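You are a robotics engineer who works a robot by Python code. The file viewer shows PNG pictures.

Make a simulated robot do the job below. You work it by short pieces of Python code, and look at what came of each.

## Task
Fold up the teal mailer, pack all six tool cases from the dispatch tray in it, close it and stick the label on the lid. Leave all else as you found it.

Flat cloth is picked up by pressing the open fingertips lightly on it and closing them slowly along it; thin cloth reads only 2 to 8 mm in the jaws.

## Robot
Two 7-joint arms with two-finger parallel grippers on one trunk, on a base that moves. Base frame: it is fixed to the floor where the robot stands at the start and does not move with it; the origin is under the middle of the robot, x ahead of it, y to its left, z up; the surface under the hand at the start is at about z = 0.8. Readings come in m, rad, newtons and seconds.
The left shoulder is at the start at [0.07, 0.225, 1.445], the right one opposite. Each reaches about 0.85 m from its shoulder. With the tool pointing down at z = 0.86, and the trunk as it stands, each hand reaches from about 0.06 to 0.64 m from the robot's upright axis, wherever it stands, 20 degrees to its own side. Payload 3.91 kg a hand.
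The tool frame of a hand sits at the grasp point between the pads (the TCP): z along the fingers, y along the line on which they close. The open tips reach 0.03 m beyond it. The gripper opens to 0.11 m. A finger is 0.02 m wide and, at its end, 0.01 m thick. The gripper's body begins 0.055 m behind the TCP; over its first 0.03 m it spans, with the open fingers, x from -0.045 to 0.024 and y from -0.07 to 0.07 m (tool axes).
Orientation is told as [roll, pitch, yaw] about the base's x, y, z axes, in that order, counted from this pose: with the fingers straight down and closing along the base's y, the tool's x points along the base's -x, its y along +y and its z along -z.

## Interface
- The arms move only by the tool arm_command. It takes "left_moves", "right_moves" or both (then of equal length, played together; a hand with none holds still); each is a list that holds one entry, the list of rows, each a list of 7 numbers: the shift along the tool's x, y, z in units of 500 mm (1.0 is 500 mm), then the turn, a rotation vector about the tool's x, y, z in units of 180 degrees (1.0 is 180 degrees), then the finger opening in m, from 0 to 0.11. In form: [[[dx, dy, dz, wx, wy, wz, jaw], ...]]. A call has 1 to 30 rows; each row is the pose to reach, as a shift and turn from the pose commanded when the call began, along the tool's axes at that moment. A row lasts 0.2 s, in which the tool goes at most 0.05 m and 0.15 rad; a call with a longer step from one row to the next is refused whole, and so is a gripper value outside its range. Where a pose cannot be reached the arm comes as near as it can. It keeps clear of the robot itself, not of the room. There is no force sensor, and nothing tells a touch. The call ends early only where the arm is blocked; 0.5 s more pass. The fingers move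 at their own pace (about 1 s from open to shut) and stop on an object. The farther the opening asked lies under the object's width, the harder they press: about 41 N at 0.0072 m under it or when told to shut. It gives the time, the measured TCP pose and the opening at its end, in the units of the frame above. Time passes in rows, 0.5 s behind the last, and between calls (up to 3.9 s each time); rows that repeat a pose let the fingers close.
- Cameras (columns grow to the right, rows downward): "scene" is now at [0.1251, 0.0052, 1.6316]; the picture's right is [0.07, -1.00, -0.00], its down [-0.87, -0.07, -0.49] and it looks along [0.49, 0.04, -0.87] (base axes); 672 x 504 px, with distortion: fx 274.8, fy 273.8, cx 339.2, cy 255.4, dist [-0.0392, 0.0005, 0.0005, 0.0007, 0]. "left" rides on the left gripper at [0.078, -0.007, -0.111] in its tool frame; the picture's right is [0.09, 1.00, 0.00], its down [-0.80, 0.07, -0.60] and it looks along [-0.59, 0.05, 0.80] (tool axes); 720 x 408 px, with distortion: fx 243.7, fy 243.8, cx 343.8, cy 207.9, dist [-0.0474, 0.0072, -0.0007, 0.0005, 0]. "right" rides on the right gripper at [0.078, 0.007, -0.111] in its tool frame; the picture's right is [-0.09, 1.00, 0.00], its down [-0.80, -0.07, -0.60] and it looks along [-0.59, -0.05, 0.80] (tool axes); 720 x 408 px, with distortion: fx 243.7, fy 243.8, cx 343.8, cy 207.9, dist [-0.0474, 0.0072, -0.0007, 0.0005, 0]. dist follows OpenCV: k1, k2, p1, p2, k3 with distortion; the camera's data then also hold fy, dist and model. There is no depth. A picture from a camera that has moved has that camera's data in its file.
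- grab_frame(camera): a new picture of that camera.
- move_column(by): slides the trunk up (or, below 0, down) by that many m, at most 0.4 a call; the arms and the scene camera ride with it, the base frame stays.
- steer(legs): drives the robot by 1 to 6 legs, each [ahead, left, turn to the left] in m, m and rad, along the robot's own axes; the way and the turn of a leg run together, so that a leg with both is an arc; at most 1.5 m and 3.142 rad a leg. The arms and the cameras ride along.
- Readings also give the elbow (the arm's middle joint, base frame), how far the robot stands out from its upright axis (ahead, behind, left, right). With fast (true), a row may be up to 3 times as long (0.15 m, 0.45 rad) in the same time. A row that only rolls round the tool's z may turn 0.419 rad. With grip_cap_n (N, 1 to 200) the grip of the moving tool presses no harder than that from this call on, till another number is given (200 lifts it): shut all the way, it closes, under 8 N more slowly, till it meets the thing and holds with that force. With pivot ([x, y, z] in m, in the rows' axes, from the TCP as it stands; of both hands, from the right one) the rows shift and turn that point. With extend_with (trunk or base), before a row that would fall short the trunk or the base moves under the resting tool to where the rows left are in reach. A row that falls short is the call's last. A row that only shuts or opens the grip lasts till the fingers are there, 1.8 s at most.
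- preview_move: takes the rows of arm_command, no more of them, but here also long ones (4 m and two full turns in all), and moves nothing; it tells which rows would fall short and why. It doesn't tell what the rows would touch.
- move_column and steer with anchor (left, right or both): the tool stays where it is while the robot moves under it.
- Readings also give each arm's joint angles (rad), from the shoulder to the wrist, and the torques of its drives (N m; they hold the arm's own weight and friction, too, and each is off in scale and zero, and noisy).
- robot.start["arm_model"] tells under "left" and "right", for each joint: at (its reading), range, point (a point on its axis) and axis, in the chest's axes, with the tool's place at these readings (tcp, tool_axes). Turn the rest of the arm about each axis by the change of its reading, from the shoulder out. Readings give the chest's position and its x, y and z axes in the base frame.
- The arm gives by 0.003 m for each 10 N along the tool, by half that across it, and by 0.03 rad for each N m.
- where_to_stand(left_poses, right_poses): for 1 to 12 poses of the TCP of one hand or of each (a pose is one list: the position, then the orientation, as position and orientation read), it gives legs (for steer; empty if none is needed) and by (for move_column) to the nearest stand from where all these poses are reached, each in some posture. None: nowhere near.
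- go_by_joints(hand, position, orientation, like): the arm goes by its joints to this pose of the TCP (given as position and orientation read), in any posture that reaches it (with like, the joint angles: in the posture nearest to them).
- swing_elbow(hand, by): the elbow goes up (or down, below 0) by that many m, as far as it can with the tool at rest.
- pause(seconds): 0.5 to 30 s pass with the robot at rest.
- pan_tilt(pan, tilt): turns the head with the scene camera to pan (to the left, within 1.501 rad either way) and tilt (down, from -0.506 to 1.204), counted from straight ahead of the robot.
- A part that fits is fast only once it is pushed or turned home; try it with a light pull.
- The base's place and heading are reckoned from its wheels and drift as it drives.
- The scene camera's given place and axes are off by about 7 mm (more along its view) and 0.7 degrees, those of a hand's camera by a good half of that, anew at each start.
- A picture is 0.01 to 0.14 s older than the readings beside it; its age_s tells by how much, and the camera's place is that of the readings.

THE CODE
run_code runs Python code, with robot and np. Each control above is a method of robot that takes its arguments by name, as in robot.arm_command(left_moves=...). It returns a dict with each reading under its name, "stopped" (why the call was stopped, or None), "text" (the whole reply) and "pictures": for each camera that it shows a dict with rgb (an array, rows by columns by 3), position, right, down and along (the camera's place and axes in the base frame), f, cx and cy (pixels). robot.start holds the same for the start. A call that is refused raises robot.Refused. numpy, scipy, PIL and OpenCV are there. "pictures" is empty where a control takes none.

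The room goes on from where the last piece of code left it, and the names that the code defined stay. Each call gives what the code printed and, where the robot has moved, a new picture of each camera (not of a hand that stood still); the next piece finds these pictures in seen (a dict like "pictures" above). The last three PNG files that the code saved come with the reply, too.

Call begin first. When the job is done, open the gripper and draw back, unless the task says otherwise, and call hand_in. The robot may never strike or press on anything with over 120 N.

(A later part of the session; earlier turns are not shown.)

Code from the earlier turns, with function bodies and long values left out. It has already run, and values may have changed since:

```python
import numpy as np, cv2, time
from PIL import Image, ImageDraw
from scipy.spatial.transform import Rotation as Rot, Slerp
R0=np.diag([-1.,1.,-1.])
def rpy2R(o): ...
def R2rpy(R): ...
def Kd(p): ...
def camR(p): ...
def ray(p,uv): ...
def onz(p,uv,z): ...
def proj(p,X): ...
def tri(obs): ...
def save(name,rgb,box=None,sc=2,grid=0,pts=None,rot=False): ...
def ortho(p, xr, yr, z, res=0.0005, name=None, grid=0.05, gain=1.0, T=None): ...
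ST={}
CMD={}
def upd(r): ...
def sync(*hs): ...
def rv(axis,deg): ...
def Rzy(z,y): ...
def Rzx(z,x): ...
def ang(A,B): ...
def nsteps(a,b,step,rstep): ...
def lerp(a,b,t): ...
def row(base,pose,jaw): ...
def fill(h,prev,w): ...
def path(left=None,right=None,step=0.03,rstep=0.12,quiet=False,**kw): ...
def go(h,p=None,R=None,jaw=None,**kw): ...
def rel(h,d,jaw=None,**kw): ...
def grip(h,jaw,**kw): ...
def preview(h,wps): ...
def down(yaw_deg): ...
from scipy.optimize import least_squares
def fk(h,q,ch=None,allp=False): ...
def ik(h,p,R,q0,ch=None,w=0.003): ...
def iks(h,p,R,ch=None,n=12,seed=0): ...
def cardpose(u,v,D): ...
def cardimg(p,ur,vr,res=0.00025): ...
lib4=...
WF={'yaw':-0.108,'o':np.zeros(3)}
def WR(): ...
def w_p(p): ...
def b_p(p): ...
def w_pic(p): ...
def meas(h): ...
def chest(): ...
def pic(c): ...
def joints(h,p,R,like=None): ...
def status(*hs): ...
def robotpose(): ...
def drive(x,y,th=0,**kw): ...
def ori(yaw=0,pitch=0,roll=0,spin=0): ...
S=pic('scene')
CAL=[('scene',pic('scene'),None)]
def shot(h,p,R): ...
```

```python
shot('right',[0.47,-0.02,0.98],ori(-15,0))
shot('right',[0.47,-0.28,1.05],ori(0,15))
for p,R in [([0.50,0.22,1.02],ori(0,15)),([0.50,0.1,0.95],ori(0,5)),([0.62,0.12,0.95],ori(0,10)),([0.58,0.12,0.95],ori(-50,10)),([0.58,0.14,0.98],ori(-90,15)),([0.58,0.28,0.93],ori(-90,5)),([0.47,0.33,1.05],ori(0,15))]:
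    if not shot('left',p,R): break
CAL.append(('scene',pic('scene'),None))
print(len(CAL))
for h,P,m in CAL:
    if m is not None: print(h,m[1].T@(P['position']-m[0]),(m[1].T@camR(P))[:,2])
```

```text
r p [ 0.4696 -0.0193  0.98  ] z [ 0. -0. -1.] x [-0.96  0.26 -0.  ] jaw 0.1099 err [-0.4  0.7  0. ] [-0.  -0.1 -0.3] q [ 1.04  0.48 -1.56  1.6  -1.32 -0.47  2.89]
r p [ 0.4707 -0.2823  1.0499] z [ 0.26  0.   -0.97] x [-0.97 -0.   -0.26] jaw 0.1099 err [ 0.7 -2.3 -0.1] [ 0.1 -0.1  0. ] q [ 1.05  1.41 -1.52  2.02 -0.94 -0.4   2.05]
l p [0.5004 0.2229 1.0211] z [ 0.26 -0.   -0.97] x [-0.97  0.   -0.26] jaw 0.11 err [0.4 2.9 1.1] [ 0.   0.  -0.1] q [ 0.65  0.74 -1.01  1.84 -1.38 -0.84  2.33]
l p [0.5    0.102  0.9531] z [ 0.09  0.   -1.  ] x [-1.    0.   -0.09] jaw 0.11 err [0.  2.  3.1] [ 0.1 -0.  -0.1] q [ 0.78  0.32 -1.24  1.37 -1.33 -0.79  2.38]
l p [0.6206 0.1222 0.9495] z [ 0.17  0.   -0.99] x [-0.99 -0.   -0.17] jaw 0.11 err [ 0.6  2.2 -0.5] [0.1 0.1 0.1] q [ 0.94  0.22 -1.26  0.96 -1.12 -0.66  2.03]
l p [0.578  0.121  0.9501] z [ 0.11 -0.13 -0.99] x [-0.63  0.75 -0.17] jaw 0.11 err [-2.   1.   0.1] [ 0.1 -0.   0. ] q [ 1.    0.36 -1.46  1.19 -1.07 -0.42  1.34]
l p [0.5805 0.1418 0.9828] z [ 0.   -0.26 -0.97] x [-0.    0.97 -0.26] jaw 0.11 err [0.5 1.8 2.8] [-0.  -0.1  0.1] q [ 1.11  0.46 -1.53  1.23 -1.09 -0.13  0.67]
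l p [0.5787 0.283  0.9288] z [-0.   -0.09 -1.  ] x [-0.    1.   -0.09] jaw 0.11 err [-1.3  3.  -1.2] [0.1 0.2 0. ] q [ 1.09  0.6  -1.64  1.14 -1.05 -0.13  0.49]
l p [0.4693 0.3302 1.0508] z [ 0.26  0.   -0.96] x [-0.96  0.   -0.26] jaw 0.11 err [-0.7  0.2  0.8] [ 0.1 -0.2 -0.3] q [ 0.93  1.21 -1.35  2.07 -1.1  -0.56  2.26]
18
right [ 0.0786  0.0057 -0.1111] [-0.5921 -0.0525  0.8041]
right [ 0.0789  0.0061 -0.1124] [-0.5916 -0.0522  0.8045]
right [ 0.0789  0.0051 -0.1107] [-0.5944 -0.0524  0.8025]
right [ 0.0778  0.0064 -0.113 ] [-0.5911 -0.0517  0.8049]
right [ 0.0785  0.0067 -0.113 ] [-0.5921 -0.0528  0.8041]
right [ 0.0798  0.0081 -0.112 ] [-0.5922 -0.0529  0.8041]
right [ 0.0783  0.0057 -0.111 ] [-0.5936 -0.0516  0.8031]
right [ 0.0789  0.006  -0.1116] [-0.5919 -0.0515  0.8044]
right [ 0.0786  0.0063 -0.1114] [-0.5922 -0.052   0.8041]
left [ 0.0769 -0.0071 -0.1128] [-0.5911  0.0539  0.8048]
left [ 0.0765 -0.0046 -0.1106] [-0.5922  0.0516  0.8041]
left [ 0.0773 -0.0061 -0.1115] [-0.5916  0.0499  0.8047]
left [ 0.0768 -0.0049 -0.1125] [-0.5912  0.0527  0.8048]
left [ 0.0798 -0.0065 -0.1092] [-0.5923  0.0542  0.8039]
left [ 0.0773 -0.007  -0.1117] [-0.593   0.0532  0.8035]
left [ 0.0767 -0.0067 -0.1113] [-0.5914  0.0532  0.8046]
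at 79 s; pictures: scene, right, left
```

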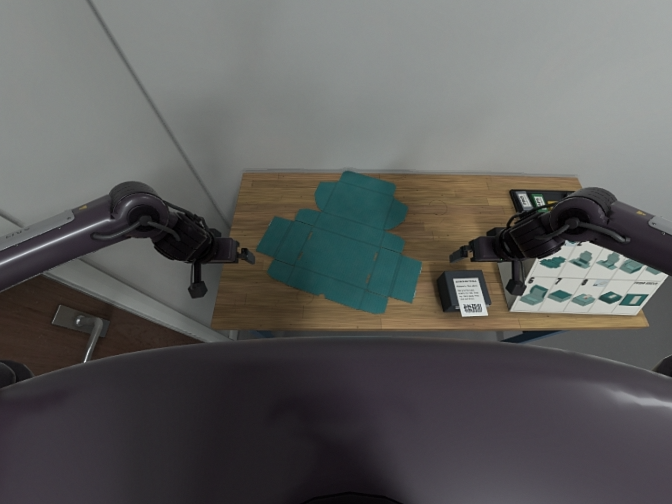

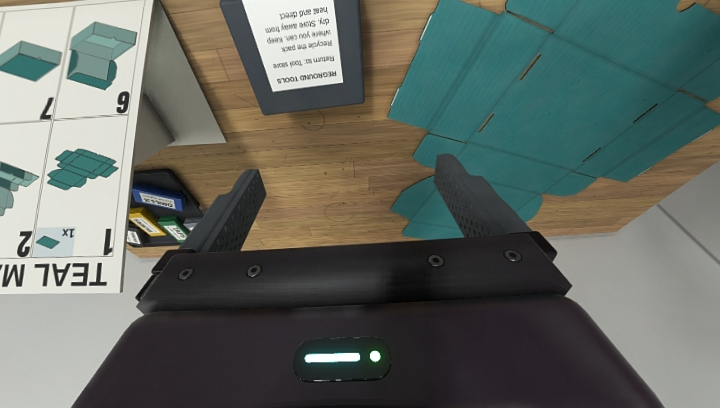

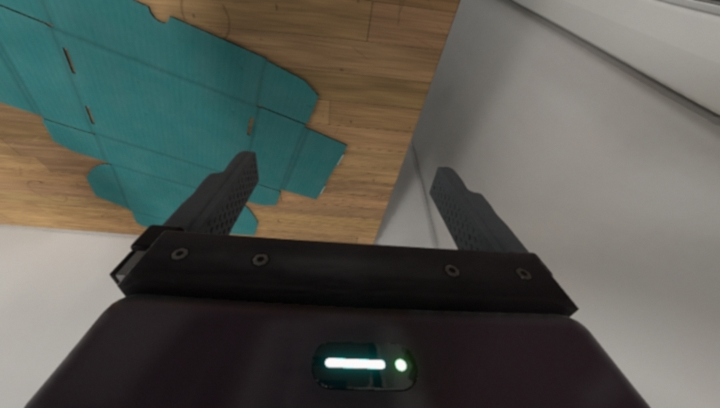

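```python
XR=(0.34,0.98);YR=(-0.27,0.46);RES=0.0007
def gmask(h,P):
    H,W=P['rgb'].shape[:2]; m=np.full((H,W),255,np.uint8)
    if h!='scene':
        cv2.fillPoly(m,[np.array([[60,408],[105,270],[145,220],[225,150],[270,145],[268,228],[425,232],[425,150],[465,150],[560,235],[670,408]])],0)
    return m
O=[]
for h,P,m in CAL:
    im=ortho(P,XR,YR,0.802,RES)
    Q=dict(P);Q['rgb']=np.repeat(gmask(h,P)[:,:,None],3,2); mk=ortho(Q,XR,YR,0.802,RES)[:,:,0]>250
    f=im.astype(np.float32); g=f[:,:,0]*0.7+f[:,:,1]*0.3
    g=np.log(g+10); g=cv2.GaussianBlur(g,(0,0),1.5)-cv2.GaussianBlur(g,(0,0),10)
    O.append((im,cv2.erode(mk.astype(np.uint8),np.ones((45,45))),g))
def o2w(c,r): return np.array([XR[1]-r*RES,YR[1]-c*RES,0.802])
tracks=[];used=[]
for i,(im,mk,g) in enumerate(O):
    if CAL[i][0]=='scene': continue
    cs=cv2.goodFeaturesToTrack(g,40,0.12,25,mask=mk,blockSize=11)
    if cs is None: continue
    for c,r in cs.reshape(-1,2).astype(int):
        if min(c,r)<45 or r>g.shape[0]-46 or c>g.shape[1]-46: continue
        if any(np.hypot(c-a,r-b)<18 for a,b in used): continue
        T=g[r-20:r+21,c-20:c+21]; tr=[(i,proj(CAL[i][1],o2w(c,r)))]
        for j,(im2,mk2,g2) in enumerate(O):
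            if j==i or not mk2[r,c]: continue
            M=cv2.matchTemplate(g2[r-44:r+45,c-44:c+45],T,cv2.TM_CCOEFF_NORMED)
            a,b=np.unravel_index(M.argmax(),M.shape)
            if M[a,b]<0.85 or min(a,b)<1 or max(a,b)>47: continue
            da=0.5*(M[a-1,b]-M[a+1,b])/(M[a-1,b]-2*M[a,b]+M[a+1,b]);db=0.5*(M[a,b-1]-M[a,b+1])/(M[a,b-1]-2*M[a,b]+M[a,b+1])
            tr.append((j,proj(CAL[j][1],o2w(c+b-24+db,r+a-24+da))))
        if len(tr)>=4: tracks.append((o2w(c,r),tr)); used.append((c,r))
print(len(tracks),sum(len(t[1]) for t in tracks))
def corr(P,x):
    Q=dict(P);Rc=camR(P);Q['position']=P['position']+Rc@x[:3];R2=Rc@Rot.from_rotvec(x[3:6]).as_matrix()
    Q['right'],Q['down'],Q['along']=R2[:,0],R2[:,1],R2[:,2];return Q
ci={'scene':0,'right':1,'left':2};NP=len(CAL)
obs=[[(k,uv) for k,(X,tr) in enumerate(tracks) for j,uv in tr if j==i] for i in range(NP)]
X0=np.array([t[0] for t in tracks])
def fun(x):
    C=x[:18].reshape(3,6);E=x[18:18+6*NP].reshape(NP,6);z=x[18+6*NP];X=x[19+6*NP:].reshape(-1,3);r=[]
    for i in range(NP):
        if not obs[i]: continue
        Q=corr(CAL[i][1],C[ci[CAL[i][0]]]+E[i]); ks=[o[0] for o in obs[i]]
        r.append(((proj(Q,X[ks])-np.array([o[1] for o in obs[i]]))/0.4).ravel())
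    r.append((C/np.array([[.006]*3+[.01]*3,[.003]*3+[.006]*3,[.003]*3+[.006]*3])).ravel())
    r.append((E/np.array([.0007]*3+[.0012]*3)).ravel()); r.append((X[:,2]-z)/0.001)
    return np.concatenate(r)
x0=np.r_[np.zeros(18+6*NP),0.802,X0.ravel()]
o=least_squares(fun,x0,loss='soft_l1',x_scale=0.001,max_nfev=25)
CC={k:o.x[6*v:6*v+6] for k,v in ci.items()}
for k in CC: print(k,CC[k][:3]*1000,np.degrees(CC[k][3:]))
print('z',o.x[18+6*NP],'rms',np.median(abs(o.fun)),[len(a) for a in obs])
print((o.x[18:18+6*NP].reshape(NP,6)*1000).round(1))
EC=o.x[18:18+6*NP].reshape(NP,6)
```

```text
60 387
scene [-0.8587 -1.8942 -6.3187] [-0.1842  0.6359  0.2199]
right [-1.0311  1.2205  2.9776] [ 0.0075 -0.1283 -0.1381]
left [-2.2594  2.5201  5.8666] [ 0.1949 -0.0789  0.103 ]
z 0.802831113742974 rms 0.3354499141380529 [35, 31, 24, 16, 22, 15, 8, 13, 29, 24, 29, 14, 25, 12, 11, 15, 28, 36]
[[ 0.   0.  -0.  -0.   0.1  0. ]
 [ 0.1 -0.   0.3 -0.3  0.2  0. ]
 [ 0.1  0.3 -0.1 -0.3 -0.3  1.9]
 [-0.2  0.3 -0.6 -0.2  1.5 -0.2]
 [-0.3 -0.2  0.1  0.1 -0.2  0.2]
 [-0.6  0.1  0.5 -0.1  0.4  0.1]
 [-0.9  0.2 -0.2 -0.2 -0.8 -0.4]
 [ 0.4 -0.6  0.3  0.8  0.4 -0.4]
 [ 0.7  0.  -0.   0.3 -0.2  0.3]
 [ 0.5 -0.  -0.1 -0.1 -0.6 -0.9]
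 [ 0.5 -0.3 -0.1  0.1  0.2 -0.7]
 [-1.5  0.  -0.6  0.2  0.2 -0.2]
 [ 0.4  0.2 -0.1 -0.5  0.6 -0.3]
 [-0.5 -0.1  0.9  0.  -0.4 -0.4]
 [-0.4  1.6  0.4 -0.2 -1.   1.1]
 [ 0.  -0.5  0.8  0.5 -0.3  1. ]
 [ 0.7 -0.  -1.1  0.1  0.5 -0. ]
 [-0.1 -0.  -0.  -0.   0.   0. ]]
at 79 s; pictures: none, as the robot has not moved
```

```python
def pic(c):
    r=upd(robot.grab_frame(camera=c)); return corr(w_pic(r['pictures'][c]),CC[c])
CALc=[(h,corr(P,CC[h]+EC[i])) for i,(h,P,m) in enumerate(CAL)]
def mosaic(lst,xr,yr,z,res,T):
    acc=0;W=0
    for h,P in lst:
        im=ortho(P,xr,yr,z,res,T=T).astype(float)
        Q=dict(P);m=cv2.erode(gmask(h,P),np.ones((5,5)));m[:3]=0;m[:,:3]=0;m[:,-3:]=0
        m=np.clip(cv2.distanceTransform(m,cv2.DIST_L2,3)*12,0,255).astype(np.uint8)
        Q['rgb']=np.repeat(m[:,:,None],3,2); mk=ortho(Q,xr,yr,z,res,T=T)[:,:,0]/255.
        xs=np.arange(xr[1],xr[0],-res); ys=np.arange(yr[1],yr[0],-res);X,Y=np.meshgrid(xs,ys,indexing='ij')
        o_,a=T;c,s_=np.cos(a),np.sin(a); d2=(o_[0]+c*X-s_*Y-P['position'][0])**2+(o_[1]+s_*X+c*Y-P['position'][1])**2+(P['position'][2]-z)**2
        w=mk/d2**4*(1 if h=='right' else 0.15)
        acc=acc+im*w[:,:,None];W=W+w
    return (acc/(W[:,:,None]+1e-9)).astype(np.uint8)
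def gridsave(im,xr,yr,res,name,grid=0.02,gain=1.0):
    I=Image.fromarray(np.clip(im*gain,0,255).astype(np.uint8));d=ImageDraw.Draw(I)
    gx=np.arange(np.ceil(xr[0]/grid),xr[1]/grid+1e-6)*grid; gy=np.arange(np.ceil(yr[0]/grid),yr[1]/grid+1e-6)*grid
    for x in gx:
        r=(xr[1]-x)/res; d.text((2,r-5),'%d'%round(x*1000),fill=(255,255,0))
        for y in gy:
            c=(yr[1]-y)/res; d.line([c-1,r,c+1,r],fill=(255,255,0)); d.line([c,r-1,c,r+1],fill=(255,255,0))
    for y in gy: d.text(((yr[1]-y)/res-10,2),'%d'%round(y*1000),fill=(255,255,0))
    I.save(name)
T0=(np.array([0.597,0.061]),np.radians(-19.9))
xr=(-0.18,0.40);yr=(-0.30,0.30)
M=mosaic([c for c in CALc if c[0]!='scene'],xr,yr,0.803,0.0005,T0); gridsave(M,xr,yr,0.0005,'a.png',gain=1.5)
```

```text
at 79 s; pictures: a.png
```

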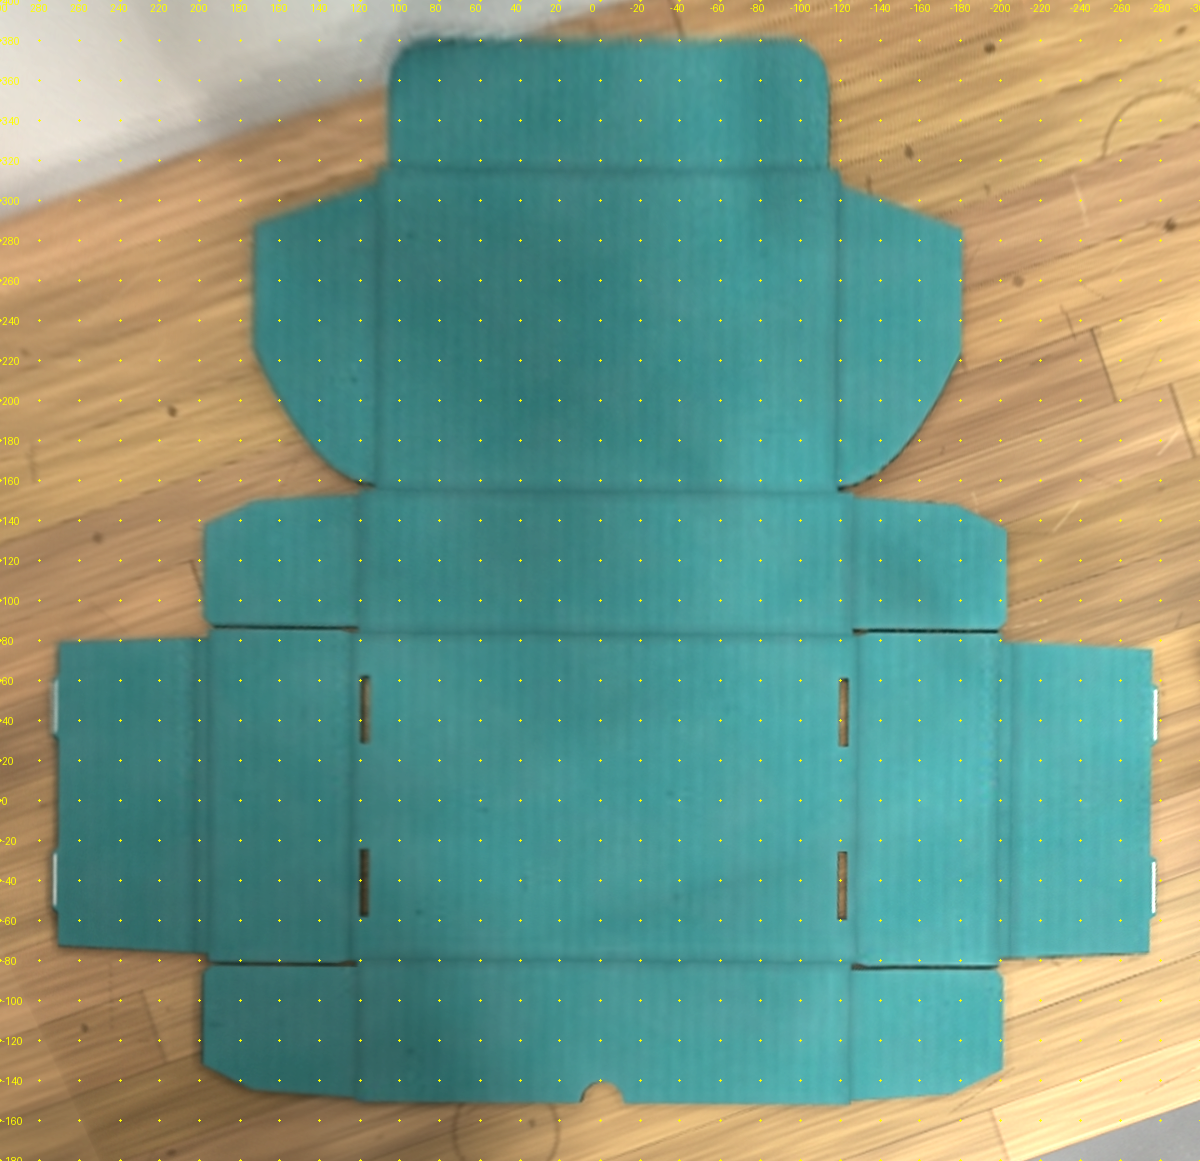

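```python
path(left=[([0.50,0.13,0.95],ori(0,0,-20),0.0)],right=[([0.50,-0.02,0.97],ori(0,10),0.0)])
path(left=[(None,None,0.0)],right=[(None,None,0.0)])
PR=pic('right');PL=pic('left')
def toolview(P,h,plane,rng,res=0.0002,name='a.png',off=0):
    p,R=meas(h); a=np.arange(rng[0],rng[1],res); z=np.arange(-0.14,0.05,res); Z,A=np.meshgrid(z,a,indexing='ij')
    L=np.c_[np.full(Z.size,off),A.ravel(),Z.ravel()] if plane=='yz' else np.c_[A.ravel(),np.full(Z.size,off),Z.ravel()]
    uv=proj(P,p+L@R.T).astype(np.float32)
    im=cv2.remap(np.asarray(P['rgb']).astype(np.uint8),uv[:,0].reshape(Z.shape),uv[:,1].reshape(Z.shape),cv2.INTER_CUBIC)
    I=Image.fromarray(np.clip(im*1.6,0,255).astype(np.uint8));d=ImageDraw.Draw(I)
    for zz in np.arange(-0.14,0.05,0.01):
        d.text((2,(zz+0.14)/res-5),'%d'%round(zz*1000),fill=(255,255,0))
        for aa in np.arange(rng[0],rng[1],0.01): d.ellipse([(aa-rng[0])/res-1,(zz+0.14)/res-1,(aa-rng[0])/res+1,(zz+0.14)/res+1],fill=(255,255,0))
    for aa in np.arange(rng[0],rng[1],0.01): d.text(((aa-rng[0])/res-5,2),'%d'%round(aa*1000),fill=(255,255,0))
    I.save(name)
toolview(PR,'right','yz',(-0.08,0.08),name='a.png',off=0.009)
toolview(PR,'left','yz',(-0.08,0.08),name='b.png',off=0.009)
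```

```text
l p [0.5013 0.1287 0.9518] z [ 0.   -0.34 -0.94] x [-1. -0. -0.] jaw 0.0001 err [ 1.3 -1.3  1.8] [-0.1 -0.   0.1] q [ 0.85  0.59 -1.37  1.49 -1.01 -0.29  2.21]
r p [ 0.4988 -0.0193  0.9708] z [ 0.18 -0.   -0.98] x [-0.98  0.   -0.18] jaw 0.0001 err [-1.2  0.7  0.8] [-0.2 -0.2 -0.3] q [ 1.04  0.51 -1.6   1.62 -1.17 -0.63  2.57]
l p [0.5011 0.1287 0.9521] z [ 0.   -0.34 -0.94] x [-1. -0. -0.] jaw 0.0001 err [ 1.1 -1.3  2.1] [-0.1 -0.   0.1] q [ 0.85  0.6  -1.37  1.49 -1.01 -0.29  2.21]
r p [ 0.4987 -0.0188  0.9714] z [ 0.18 -0.   -0.98] x [-0.98  0.   -0.18] jaw 0.0001 err [-1.3  1.2  1.4] [-0.2 -0.2 -0.1] q [ 1.04  0.51 -1.6   1.62 -1.17 -0.63  2.56]
at 82 s; pictures: scene, right, left, a.png, b.png
```

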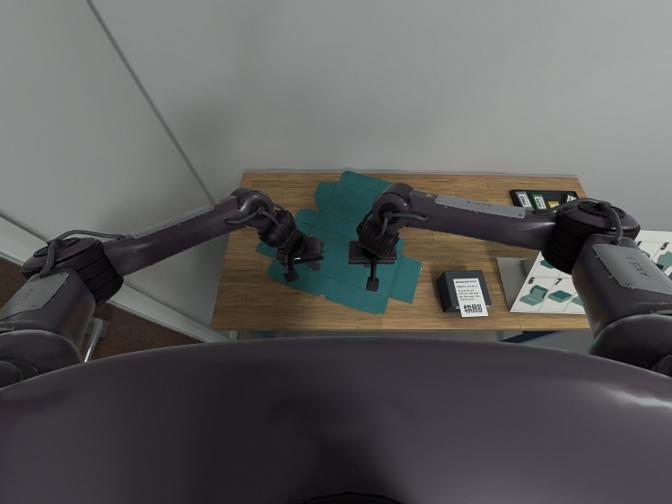

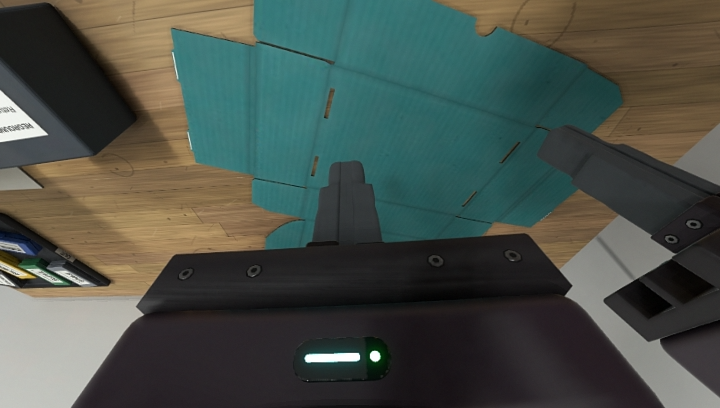

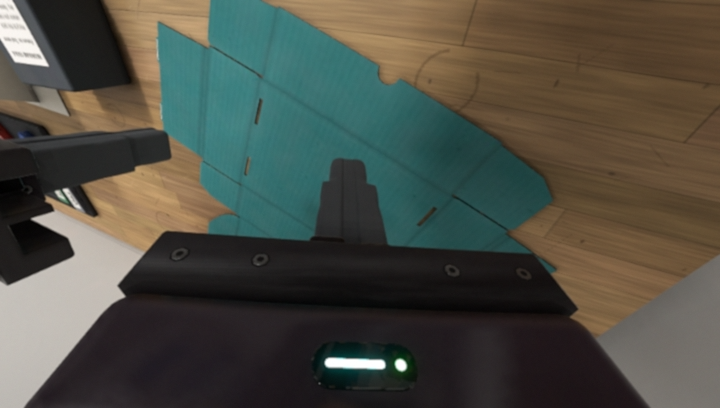

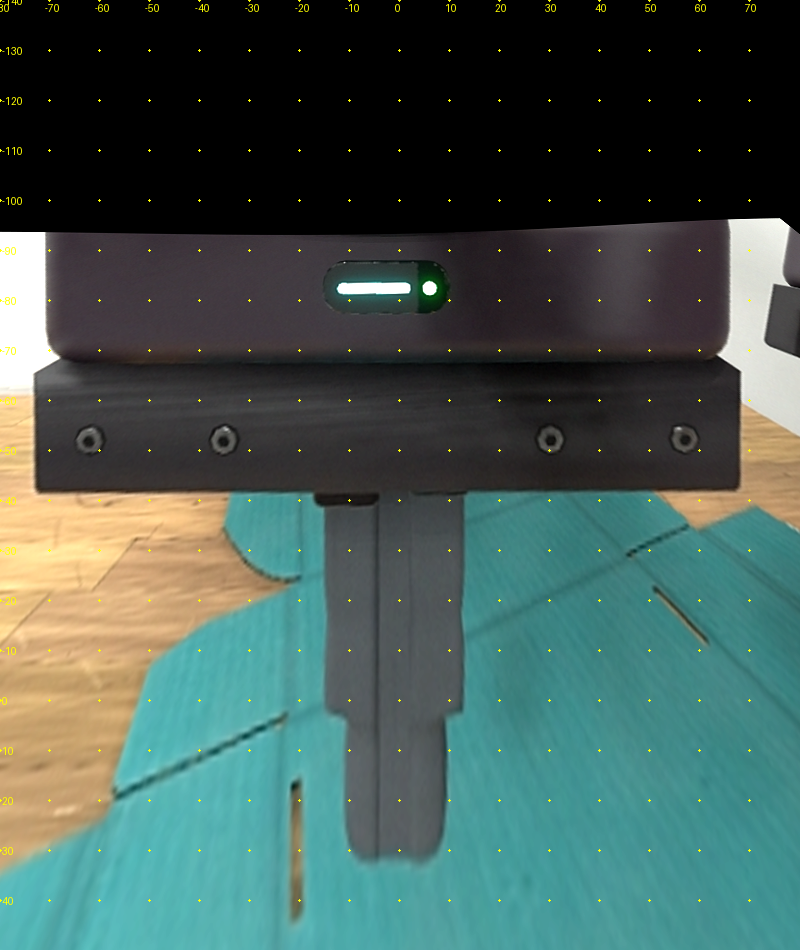

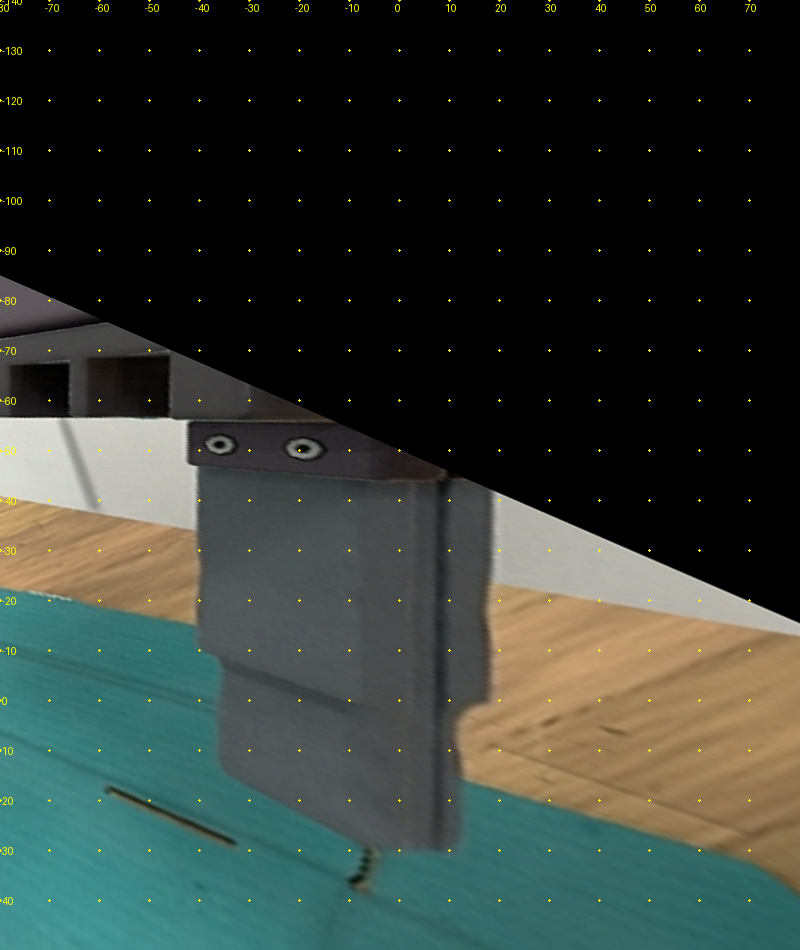

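```python
lib5=r'''
ZT=0.800; TH=0.003
def _m(p,sx=1,sy=1): return np.array([(a*sx,b*sy) for a,b in p],float)/1000
PAN={}
PAN['base']=(None,None,None,_m([(-82.3,-126),(82.3,-126),(82.3,126),(-82.3,126)]))
PAN['F']=('base',(-.0823,0),(0,1,0),_m([(-82.3,-123),(-152.8,-123),(-152.8,123),(-82.3,123)]))
PAN['B']=('base',(.0823,0),(0,-1,0),_m([(82.3,-123),(152.8,-123),(152.8,123),(82.3,123)]))
PAN['lid']=('B',(.1528,0),(0,-1,0),_m([(152.8,-114.5),(313.5,-114.5),(313.5,114.5),(152.8,114.5)]))
PAN['tuck']=('lid',(.3135,0),(0,-1,0),_m([(313.5,-110),(368,-110),(379.5,-98),(379.5,98),(368,110),(313.5,110)]))
for S_,sy in(('L',1),('R',-1)):
    for W_,sx in(('F',-1),('B',1)):
        PAN['e'+W_+S_]=(W_,(0,.123*sy),(sy,0,0),_m([(84.5,123),(84.5,200),(134,200),(147,176),(151,123)],sx,sy))
    PAN['S'+S_]=('base',(0,.126*sy),(sy,0,0),_m([(-82,126),(82,126),(82,197.5),(-82,197.5)],1,sy))
    PAN['sp'+S_]=('S'+S_,(0,.1975*sy),(sy,0,0),_m([(-78.5,197.5),(78.5,197.5),(78.5,204.5),(-78.5,204.5)],1,sy))
    PAN['I'+S_]=('sp'+S_,(0,.2045*sy),(sy,0,0),_m([(-78,204.5),(78,204.5),(76,273),(-76,273)],1,sy))
    PAN['w'+S_]=('lid',(0,.1145*sy),(sy,0,0),_m([(155,114.5),(158,126),(165,138),(185,155),(224,176.5),(286,176.5),(307,114.5)],1,sy))
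SLOTS=[_m([(27,116.8),(60,116.8),(60,121.8),(27,121.8)],sx,sy) for sx in(1,-1) for sy in(1,-1)]
def boxT(B):
    R=rv([0,0,1],B['yaw'])
    if B.get('rx') or B.get('ry'): R=R@rv([1,0,0],B.get('rx',0)+1e-9)@rv([0,1,0],B.get('ry',0)+1e-9)
    return R,np.array([B['x'],B['y'],ZT+TH/2+B.get('dz',0)])
def panT(B):
    T={'base':boxT(B)}
    for k,(par,c,a,poly) in PAN.items():
        if par is None: continue
        R,t=T[par]; Ri=Rot.from_rotvec(np.array(a,float)*np.radians(B.get(k,0))).as_matrix(); c=np.r_[c,0]
        T[k]=(R@Ri,t+R@(c-Ri@c))
    return T
def ppt(B,k,x,y,z=0):
    R,t=panT(B)[k]; return R@np.array([x,y,z])+t
def bp(B,x,y,z):
    """box frame point, z above table"""
    return rv([0,0,1],B['yaw'])@np.array([x,y,0])+np.array([B['x'],B['y'],ZT+z])
def bR(B,R): return rv([0,0,1],B['yaw'])@R
def edges(B,only=None,zoff=0.0):
    T=panT(B); out=[]
    for k,(par,c,a,poly) in PAN.items():
        if only and k not in only: continue
        R,t=T[k]; out.append((k,np.c_[poly,np.full(len(poly),zoff)]@R.T+t))
    if not only or 'base' in only:
        R,t=T['base']
        for s_ in SLOTS: out.append(('slot',np.c_[s_,np.full(4,TH/2)]@R.T+t))
    return out
def dens(P,n=12): return np.concatenate([np.linspace(P[i],P[(i+1)%len(P)],n) for i in range(len(P))])
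def overlay(P,B,name,box=None,sc=None,only=None,gain=1.3,grid=20,rot=False,draw=True,side=False):
    E=edges(B,only)
    H,W=P['rgb'].shape[:2]
    if box is None:
        uv=np.concatenate([proj(P,dens(e)) for k,e in E]); uv=uv[(uv[:,0]>-5e3)]
        box=(int(max(0,uv[:,0].min()-20)),int(max(0,uv[:,1].min()-20)),int(min(W,uv[:,0].max()+20)),int(min(H,uv[:,1].max()+20)))
    if sc is None: sc=min(6,1200/(box[2]-box[0]),900/(box[3]-box[1]))
    save(name,np.clip(np.asarray(P['rgb'])*gain,0,255),box,sc,grid=grid)
    im=Image.open(name).convert('RGB'); d=ImageDraw.Draw(im)
    if draw:
      for k,e in E:
        uv=proj(P,dens(e)); q=(uv+.5-np.array(box[:2]))*sc
        for i in range(len(q)-1):
            if uv[i,0]>-5e3 and uv[i+1,0]>-5e3: d.line([tuple(q[i]),tuple(q[i+1])],fill=(255,60,60),width=1)
    if rot: im=im.rotate(180)
    im.save(name)
def gboxes(j):
    b={}
    for s_,n in((1,'+'),(-1,'-')):
        b['tip'+n]=((-.01,min(s_*j/2,s_*(j/2+.01)),0.002),(.01,max(s_*j/2,s_*(j/2+.01)),.03))
        b['fin'+n]=((-.01,min(s_*j/2,s_*(j/2+.014)),-.055),(.01,max(s_*j/2,s_*(j/2+.014)),.002))
    b['body']=((-.026,-.062,-.125),(.026,.062,-.055))
    b['body2']=((-.046,-.035,-.125),(0,.035,-.06))
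    b['cam']=((.02,-.025,-.135),(.10,.025,-.092))
    b['wrist']=((-.045,-.045,-.235),(.045,.045,-.125))
    return b
def _samples(poly,st=0.004):
    from matplotlib.path import Path
    return None
_SM={}
for k,(par,c,a,poly) in PAN.items():
    pts=[np.linspace(poly[i],poly[(i+1)%len(poly)],max(2,int(np.linalg.norm(poly[i]-poly[(i+1)%len(poly)])/0.002))) for i in range(len(poly))]
    g=np.array([(x,y) for x in np.arange(poly[:,0].min(),poly[:,0].max(),0.004) for y in np.arange(poly[:,1].min(),poly[:,1].max(),0.004)])
    g=g[[cv2.pointPolygonTest((poly*1e4).astype(np.float32),(float(x*1e4),float(y*1e4)),False)>0 for x,y in g]]
    q=np.concatenate(pts+[g]); _SM[k]=np.c_[q,np.zeros(len(q))]
def sdbox(L,lo,hi):
    lo=np.array(lo);hi=np.array(hi);q=np.maximum(lo-L,L-hi)
    return np.linalg.norm(np.maximum(q,0),axis=1)+np.minimum(q.max(1),0)
def corners(lo,hi): return np.array([[x,y,z] for x in(lo[0],hi[0]) for y in(lo[1],hi[1]) for z in(lo[2],hi[2])])
def clear(B,p,R,j,lim=0.01,skip=()):
    T=panT(B); G=gboxes(j); out={}
    for k in PAN:
        if k in skip: continue
        L=((_SM[k]@T[k][0].T+T[k][1])-p)@R
        d,n=min((sdbox(L,*G[n]).min()-TH/2,n) for n in G)
        if d<lim: out[k]=(n,round(d*1000,1))
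    d,n=min(((corners(*G[n])@R.T+p)[:,2].min()-ZT,n) for n in G)
    if d<lim: out['table']=(n,round(d*1000,1))
    return {k:(v[0],float(v[1])) for k,v in out.items()}
_GS={}
def gsamp(j):
    key=round(j,3)
    if key not in _GS:
        P=[]
        for lo,hi in gboxes(j).values():
            ax=[np.linspace(lo[i],hi[i],max(2,int((hi[i]-lo[i])/0.012))) for i in range(3)]
            P.append(np.stack(np.meshgrid(*ax),-1).reshape(-1,3))
        _GS[key]=np.concatenate(P)
    return _GS[key]
def handgap(a,b):
    L=((gsamp(a[2])@a[1].T+a[0])-b[0])@b[1]
    return round(min(sdbox(L,*v).min() for v in gboxes(b[2]).values())*1000,1)
def tipat(pt,R,loc): return np.array(pt,float)-R@np.array(loc,float)
def lowest(R,j=0):
    G=gboxes(j); return min((corners(*G[n])@R.T)[:,2].min() for n in('tip+','tip-'))
'''
open('lib5.py','w').write(lib5); exec(lib5)
c_,s__=np.cos(T0[1]),np.sin(T0[1])
B={'x':0.597+c_*0.0017+s__*0.0018,'y':0.061+s__*0.0017-c_*0.0018,'yaw':-20.25}
overlay(PR,B,'a.png');overlay(pic('scene'),B,'b.png');print(B)
```

```text
{'x': np.float64(0.5979858066255341), 'y': np.float64(0.058728836136019064), 'yaw': -20.25}
at 82 s; pictures: a.png, b.png
```

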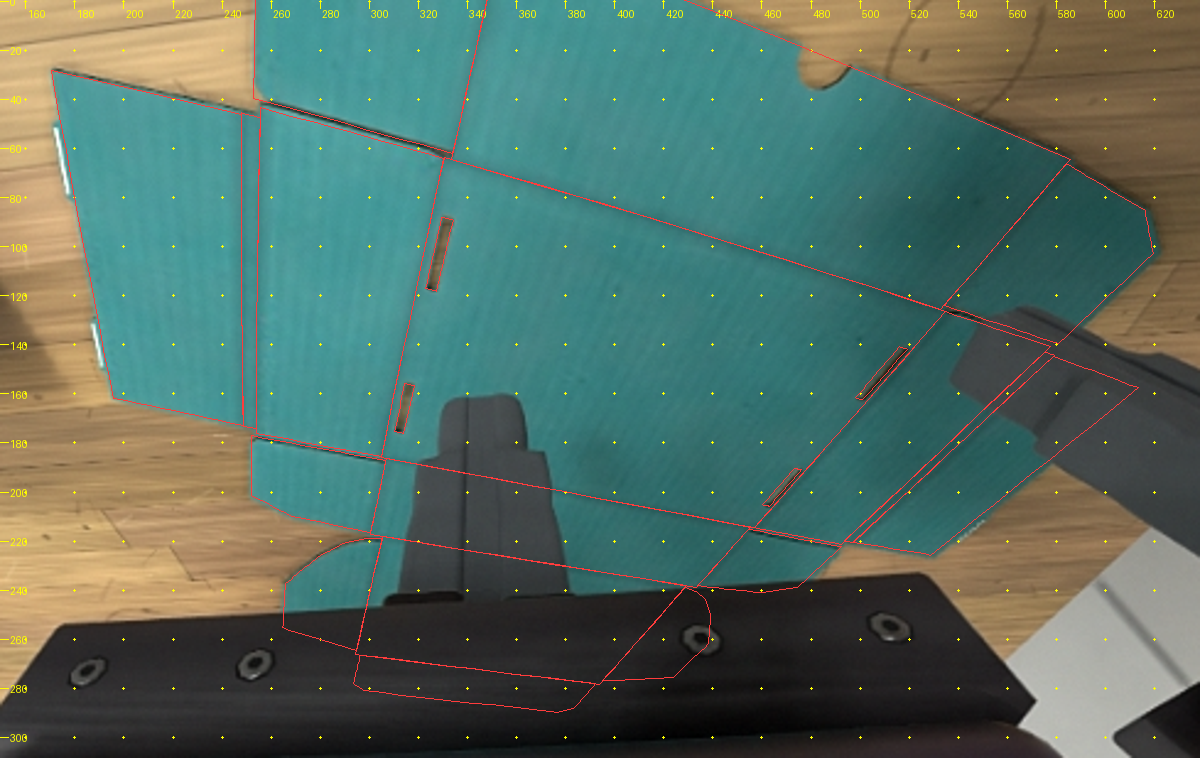

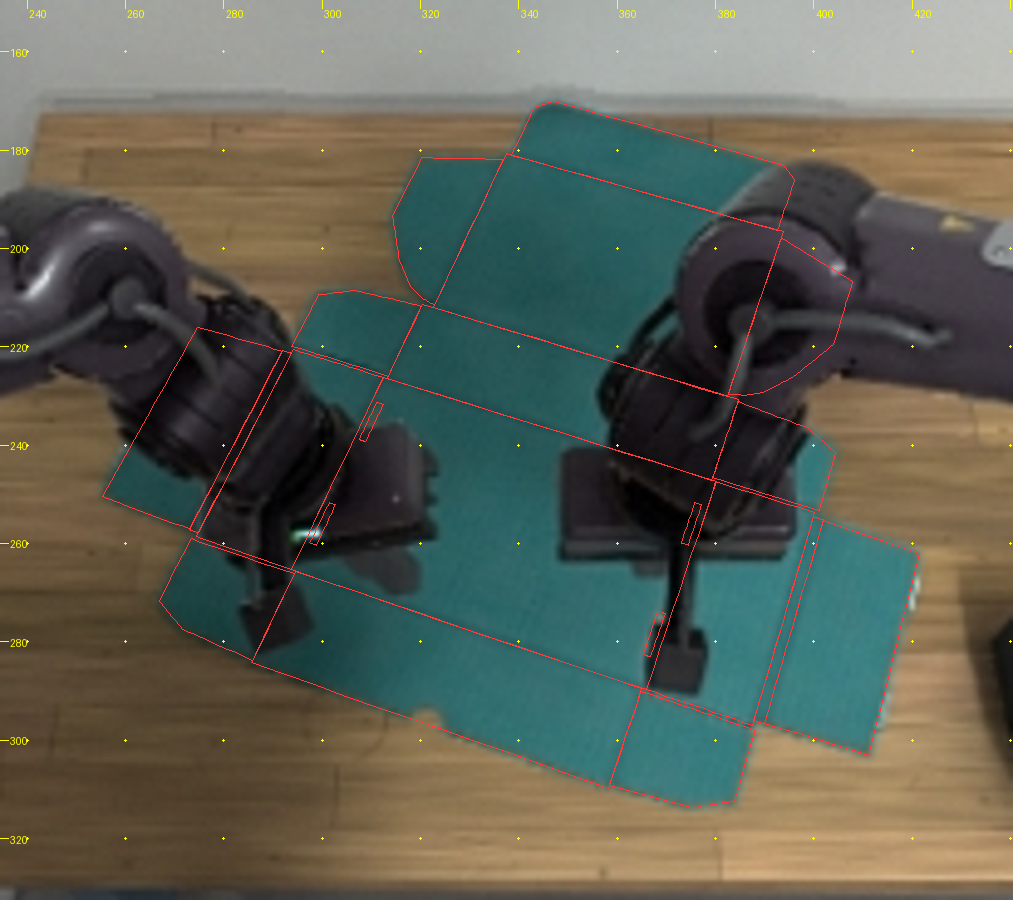

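```python
def jac(h):
    q=np.array(ST[h+'_joint angles']); p,R=fk(h,q); J=np.zeros((6,7))
    for i in range(7):
        d=q.copy(); d[i]+=1e-5; p2,R2=fk(h,d); J[:3,i]=(p2-p)/1e-5; J[3:,i]=Rot.from_matrix(R2@R.T).as_rotvec()/1e-5
    return J
TARE={}
def tq(h,n=1): return np.array(ST[h+'_joint torques'])
def tare(*hs):
    for h in hs or('left','right'): TARE[h]=tq(h)
def force(h):
    J=jac(h)[:3]; w=1/np.array([.4,.4,.3,.3,.12,.12,.1])
    return np.linalg.lstsq(J.T*w[:,None],-(tq(h)-TARE[h])*w,rcond=None)[0]
def err(h): return (meas(h)[0]-CMD[h][0])*1000
def blend(h,a=0.5):
    p,R=meas(h); CMD[h]=lerp(CMD[h],(p,R),a)
Rb=bR(B,R0)
path(left=[(bp(B,0,0.10,0.10),Rb,0),(bp(B,0,0.10,0.045),Rb,0)],right=[(bp(B,0,-0.10,0.10),Rb,0),(bp(B,0,-0.10,0.045),Rb,0)])
blend('left');blend('right')
for i,z in enumerate([0.040,0.038,0.036,0.035,0.034,0.033,0.032,0.031,0.030]):
    path(left=[(bp(B,0,0.10,z),Rb,0)],right=[(bp(B,0,-0.10,z),Rb,0)],quiet=True)
    if i==0: tare()
    print(z,[ (err(h).round(1),force(h).round(1)) for h in('left','right')])
```

```text
l p [0.6358 0.1531 0.8421] z [-0. -0. -1.] x [-0.94  0.34 -0.  ] jaw 0.0001 err [ 3.2  0.6 -2.9] [-0.2  0.   0.1] q [ 0.83 -0.16 -0.3   0.12 -0.2  -0.94  0.14]
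r p [ 0.5617 -0.0337  0.8454] z [-0.  0. -1.] x [-0.94  0.35  0.  ] jaw 0.0001 err [-1.7  1.4  0.4] [ 0.   0.1 -0. ] q [ 0.91  0.17 -1.56  0.74 -0.99 -0.34  2.39]
0.04 [(array([ 0.5,  1.2, -0.5]), array([0., 0., 0.])), (array([-2.2,  1. ,  1.4]), array([0., 0., 0.]))]
0.038 [(array([ 0.9, -1.2,  0.6]), array([0. , 0.4, 0. ])), (array([-2.9, -0.5, -0.3]), array([0. , 0.1, 1.5]))]
STOPPED None ['left hand out of reach, approached as far as the arm can: row 1 (row 1: the arm is stretched; short by 0.003 m and 0.0 rad)']
l p [0.6332 0.1511 0.8387] z [-0.  0. -1.] x [-0.94  0.35  0.  ] jaw 0.0001 err [ 0.6 -1.4  2.7] [ 0.2  0.  -0. ] q [ 0.78 -0.19 -0.2   0.18  0.   -0.97 -0.08]
r p [ 0.5605 -0.0355  0.8366] z [-0.  0. -1.] x [-0.94  0.35  0.  ] jaw 0.0001 err [-2.9 -0.4  0.6] [ 0.   0.1 -0. ] q [ 0.9   0.14 -1.57  0.67 -0.97 -0.32  2.36]
0.036 [(array([0., 0., 0.]), array([-0.4,  0.2,  0.7])), (array([0., 0., 0.]), array([0.3, 0. , 1. ]))]
0.035 [(array([-2.6,  1.3, -0.6]), array([0.1, 0.2, 0.3])), (array([1.4, 0.8, 0.5]), array([0.3, 0.1, 1.3]))]
0.034 [(array([-3.6,  2.3,  1.5]), array([-0.1,  0.2,  1.4])), (array([1.1, 0.7, 1. ]), array([ 0.1, -0.2,  1.8]))]
0.033 [(array([-1.9,  2.2,  0.4]), array([0.3, 0.6, 0.3])), (array([2.5, 0.9, 0.7]), array([0.2, 0.3, 0.3]))]
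0.032 [(array([-3.4,  2.3,  0.1]), array([0.2, 0.4, 0.6])), (array([ 1.5, -0.5,  0.2]), array([ 0.3, -0.8,  3. ]))]
0.031 [(array([-2.5,  3.3,  2.4]), array([ 0.7, -0.3,  1.1])), (array([ 1.5, -0.5,  1.2]), array([0. , 0.2, 4.8]))]
0.03 [(array([-5.4,  3.7,  2.4]), array([1.4, 1.5, 2.5])), (array([ 1.6, -0.5,  2.1]), array([-2.9, -0.4,  9.9]))]
at 93 s; pictures: scene, right, left
```

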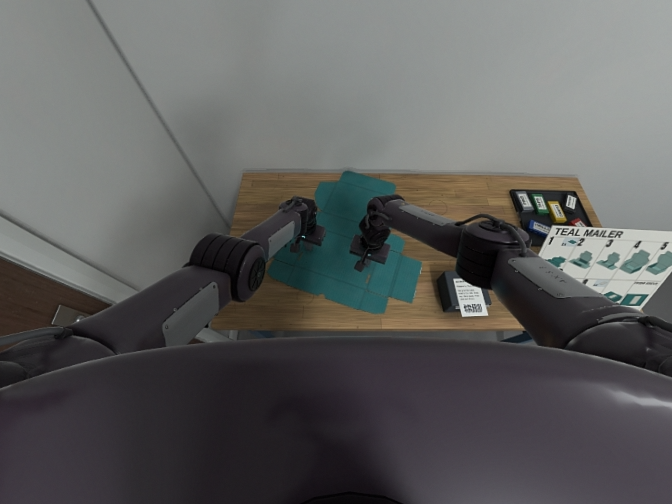

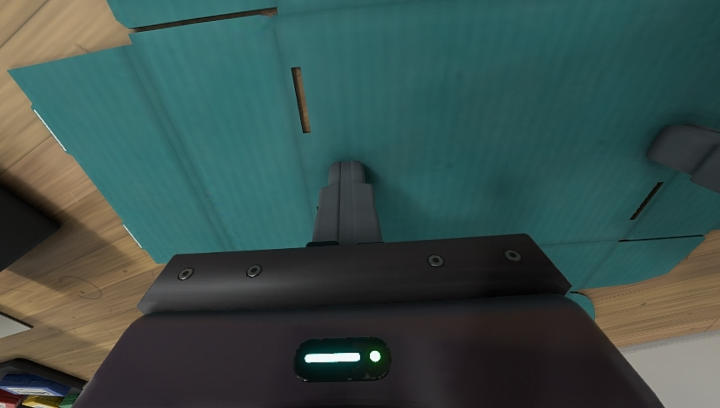

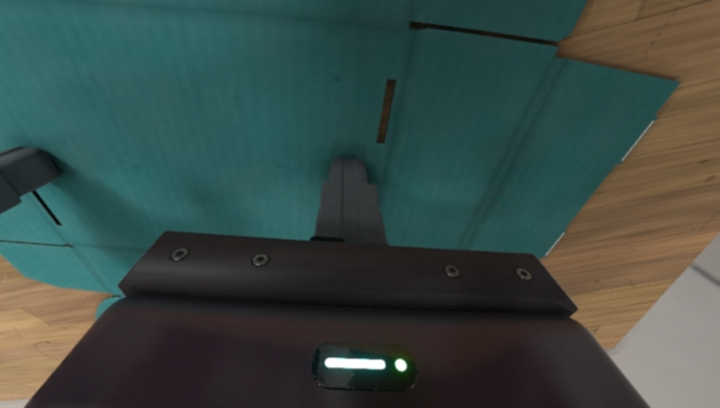

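```python
path(left=[(bp(B,-0.02,0.10,0.08),Rb,0)],right=[(bp(B,0,-0.10,0.08),Rb,0)])
r=upd(robot.move_column(by=-0.15,anchor='both')); print(r['text']); status()
```

```text
l p [0.6108 0.1636 0.8821] z [-0. -0. -1.] x [-0.94  0.34 -0.  ] jaw 0.0001 err [-3.   4.1  2.1] [-0.2  0.1  0.1] q [ 0.44 -0.09 -0.24  0.86 -0.12 -1.31  0.02]
r p [ 0.5626 -0.0367  0.8801] z [ 0.  0. -1.] x [-0.94  0.35 -0.  ] jaw 0.0001 err [-0.7 -1.6  0.1] [ 0.1 -0.3 -0. ] q [ 0.96  0.25 -1.56  0.91 -1.06 -0.37  2.48]
t: 96.7
left_position: [0.6245, 0.0965, 0.8819]
left_orientation: [-0.004, 0.0, -0.46]
left_grip_width: 0.0001
left_joint angles: [0.375, -0.094, -0.201, 1.234, -0.188, -1.616, 0.054]
left_joint torques: [16.2, -4.14, 0.39, 8.55, 0.02, 0.05, -0.12]
left_elbow: [0.2843, 0.228, 1.0792]
left hand out of reach, approached as far as the arm can: row 1
right_position: [0.5559, -0.0971, 0.8804]
right_orientation: [0.003, -0.005, -0.462]
right_grip_width: 0.0001
right_joint angles: [1.082, 0.382, -1.468, 1.227, -1.314, -0.398, 2.695]
right_joint torques: [15.79, -0.96, 6.11, 3.24, 0.12, 0.04, 0.05]
right_elbow: [0.3554, -0.2951, 1.2144]
trunk travel left (down, up): [-0.84, 0.1]
robot x, y, heading: [0.0687, 0.0536, -0.107]
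stands out: [0.599, 0.265, 0.284, 0.391]
chest position: [0.0732, 0.0549, 1.3468]
chest axes: [[0.9943, -0.1062, -0.0045], [0.1062, 0.9943, 0.0004], [0.0044, -0.0008, 1.0]]
head pan, tilt: [-0.002, 1.1]
l p [0.6105 0.1633 0.8819] z [-0. -0. -1.] x [-0.94  0.34 -0.  ] jaw 0.0001 err [-3.4  3.8  1.9] [-0.2  0.1  0.1] q [ 0.38 -0.09 -0.2   1.23 -0.19 -1.62  0.05]
r p [ 0.5631 -0.0366  0.8804] z [ 0.01  0.   -1.  ] x [-0.94  0.35 -0.  ] jaw 0.0001 err [-0.2 -1.5  0.4] [ 0.1 -0.3 -0. ] q [ 1.08  0.38 -1.47  1.23 -1.31 -0.4   2.7 ]
at 97 s; pictures: scene, right, left
```

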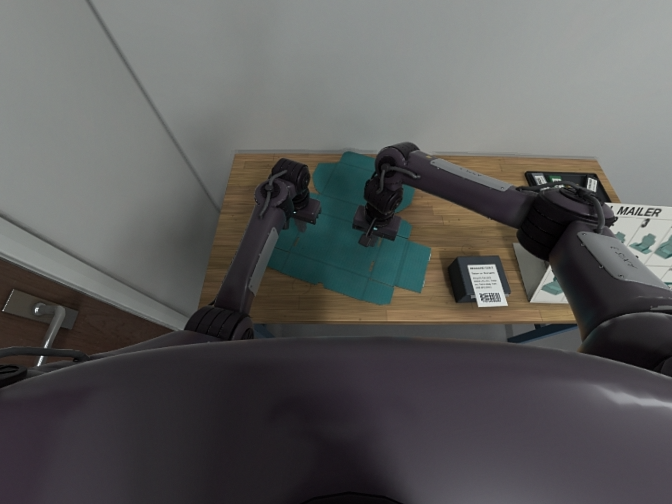

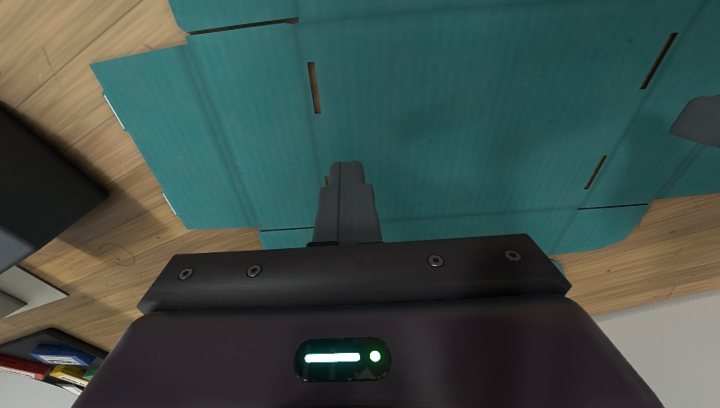

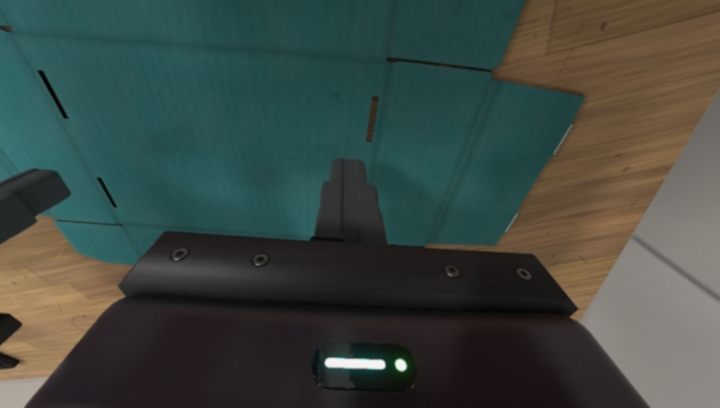

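```python
sync()
path(left=[([0.60,0.22,0.93],ori(-20,15))],right=[([0.52,-0.14,0.97],ori(0,15))])
sol=iks('left',[0.55,0.25,0.97],ori(-30,15),n=10)
for o_ in sol: print(o_)
```

```text
l p [0.5999 0.219  0.9295] z [ 0.25 -0.09 -0.96] x [-0.91  0.33 -0.26] jaw 0.0001 err [-0.1 -1.  -0.5] [ 0.1 -0.3 -0.2] q [ 0.16 -0.08 -0.02  1.64 -0.28 -1.54 -0.05]
r p [ 0.5187 -0.1381  0.969 ] z [ 0.26 -0.   -0.97] x [-0.97  0.   -0.26] jaw 0.0001 err [-1.3  1.9 -1. ] [-0.1 -0.  -0.1] q [ 1.12  0.92 -1.43  1.92 -1.28 -0.54  2.46]
(np.float64(0.28), array([ 0.04, -0.12,  0.02,  1.89,  0.11, -1.7 , -0.65]), array([0.164, 0.249, 1.049]))
(np.float64(0.26), array([ 0.11,  0.03, -0.22,  1.83,  0.88, -1.75, -1.16]), array([0.186, 0.292, 1.05 ]))
(np.float64(0.24), array([ 0.15,  0.07, -0.28,  1.81,  1.05, -1.77, -1.27]), array([0.195, 0.302, 1.053]))
(np.float64(0.21), array([ 0.05, -0.19,  0.13,  1.89, -0.27, -1.7 , -0.41]), array([0.166, 0.231, 1.053]))
(np.float64(0.13), array([ 0.85,  0.84, -1.03,  1.76, -1.33, -0.51,  1.71]), array([0.298, 0.498, 1.213]))
(np.float64(0.02), array([ 0.69,  0.76, -0.79,  1.73, -1.45, -0.62,  1.65]), array([0.287, 0.483, 1.18 ]))
(np.float64(0.02), array([ 0.69,  0.76, -0.79,  1.73, -1.45, -0.62,  1.65]), array([0.287, 0.483, 1.18 ]))
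at 99 s; pictures: scene, right, left
```

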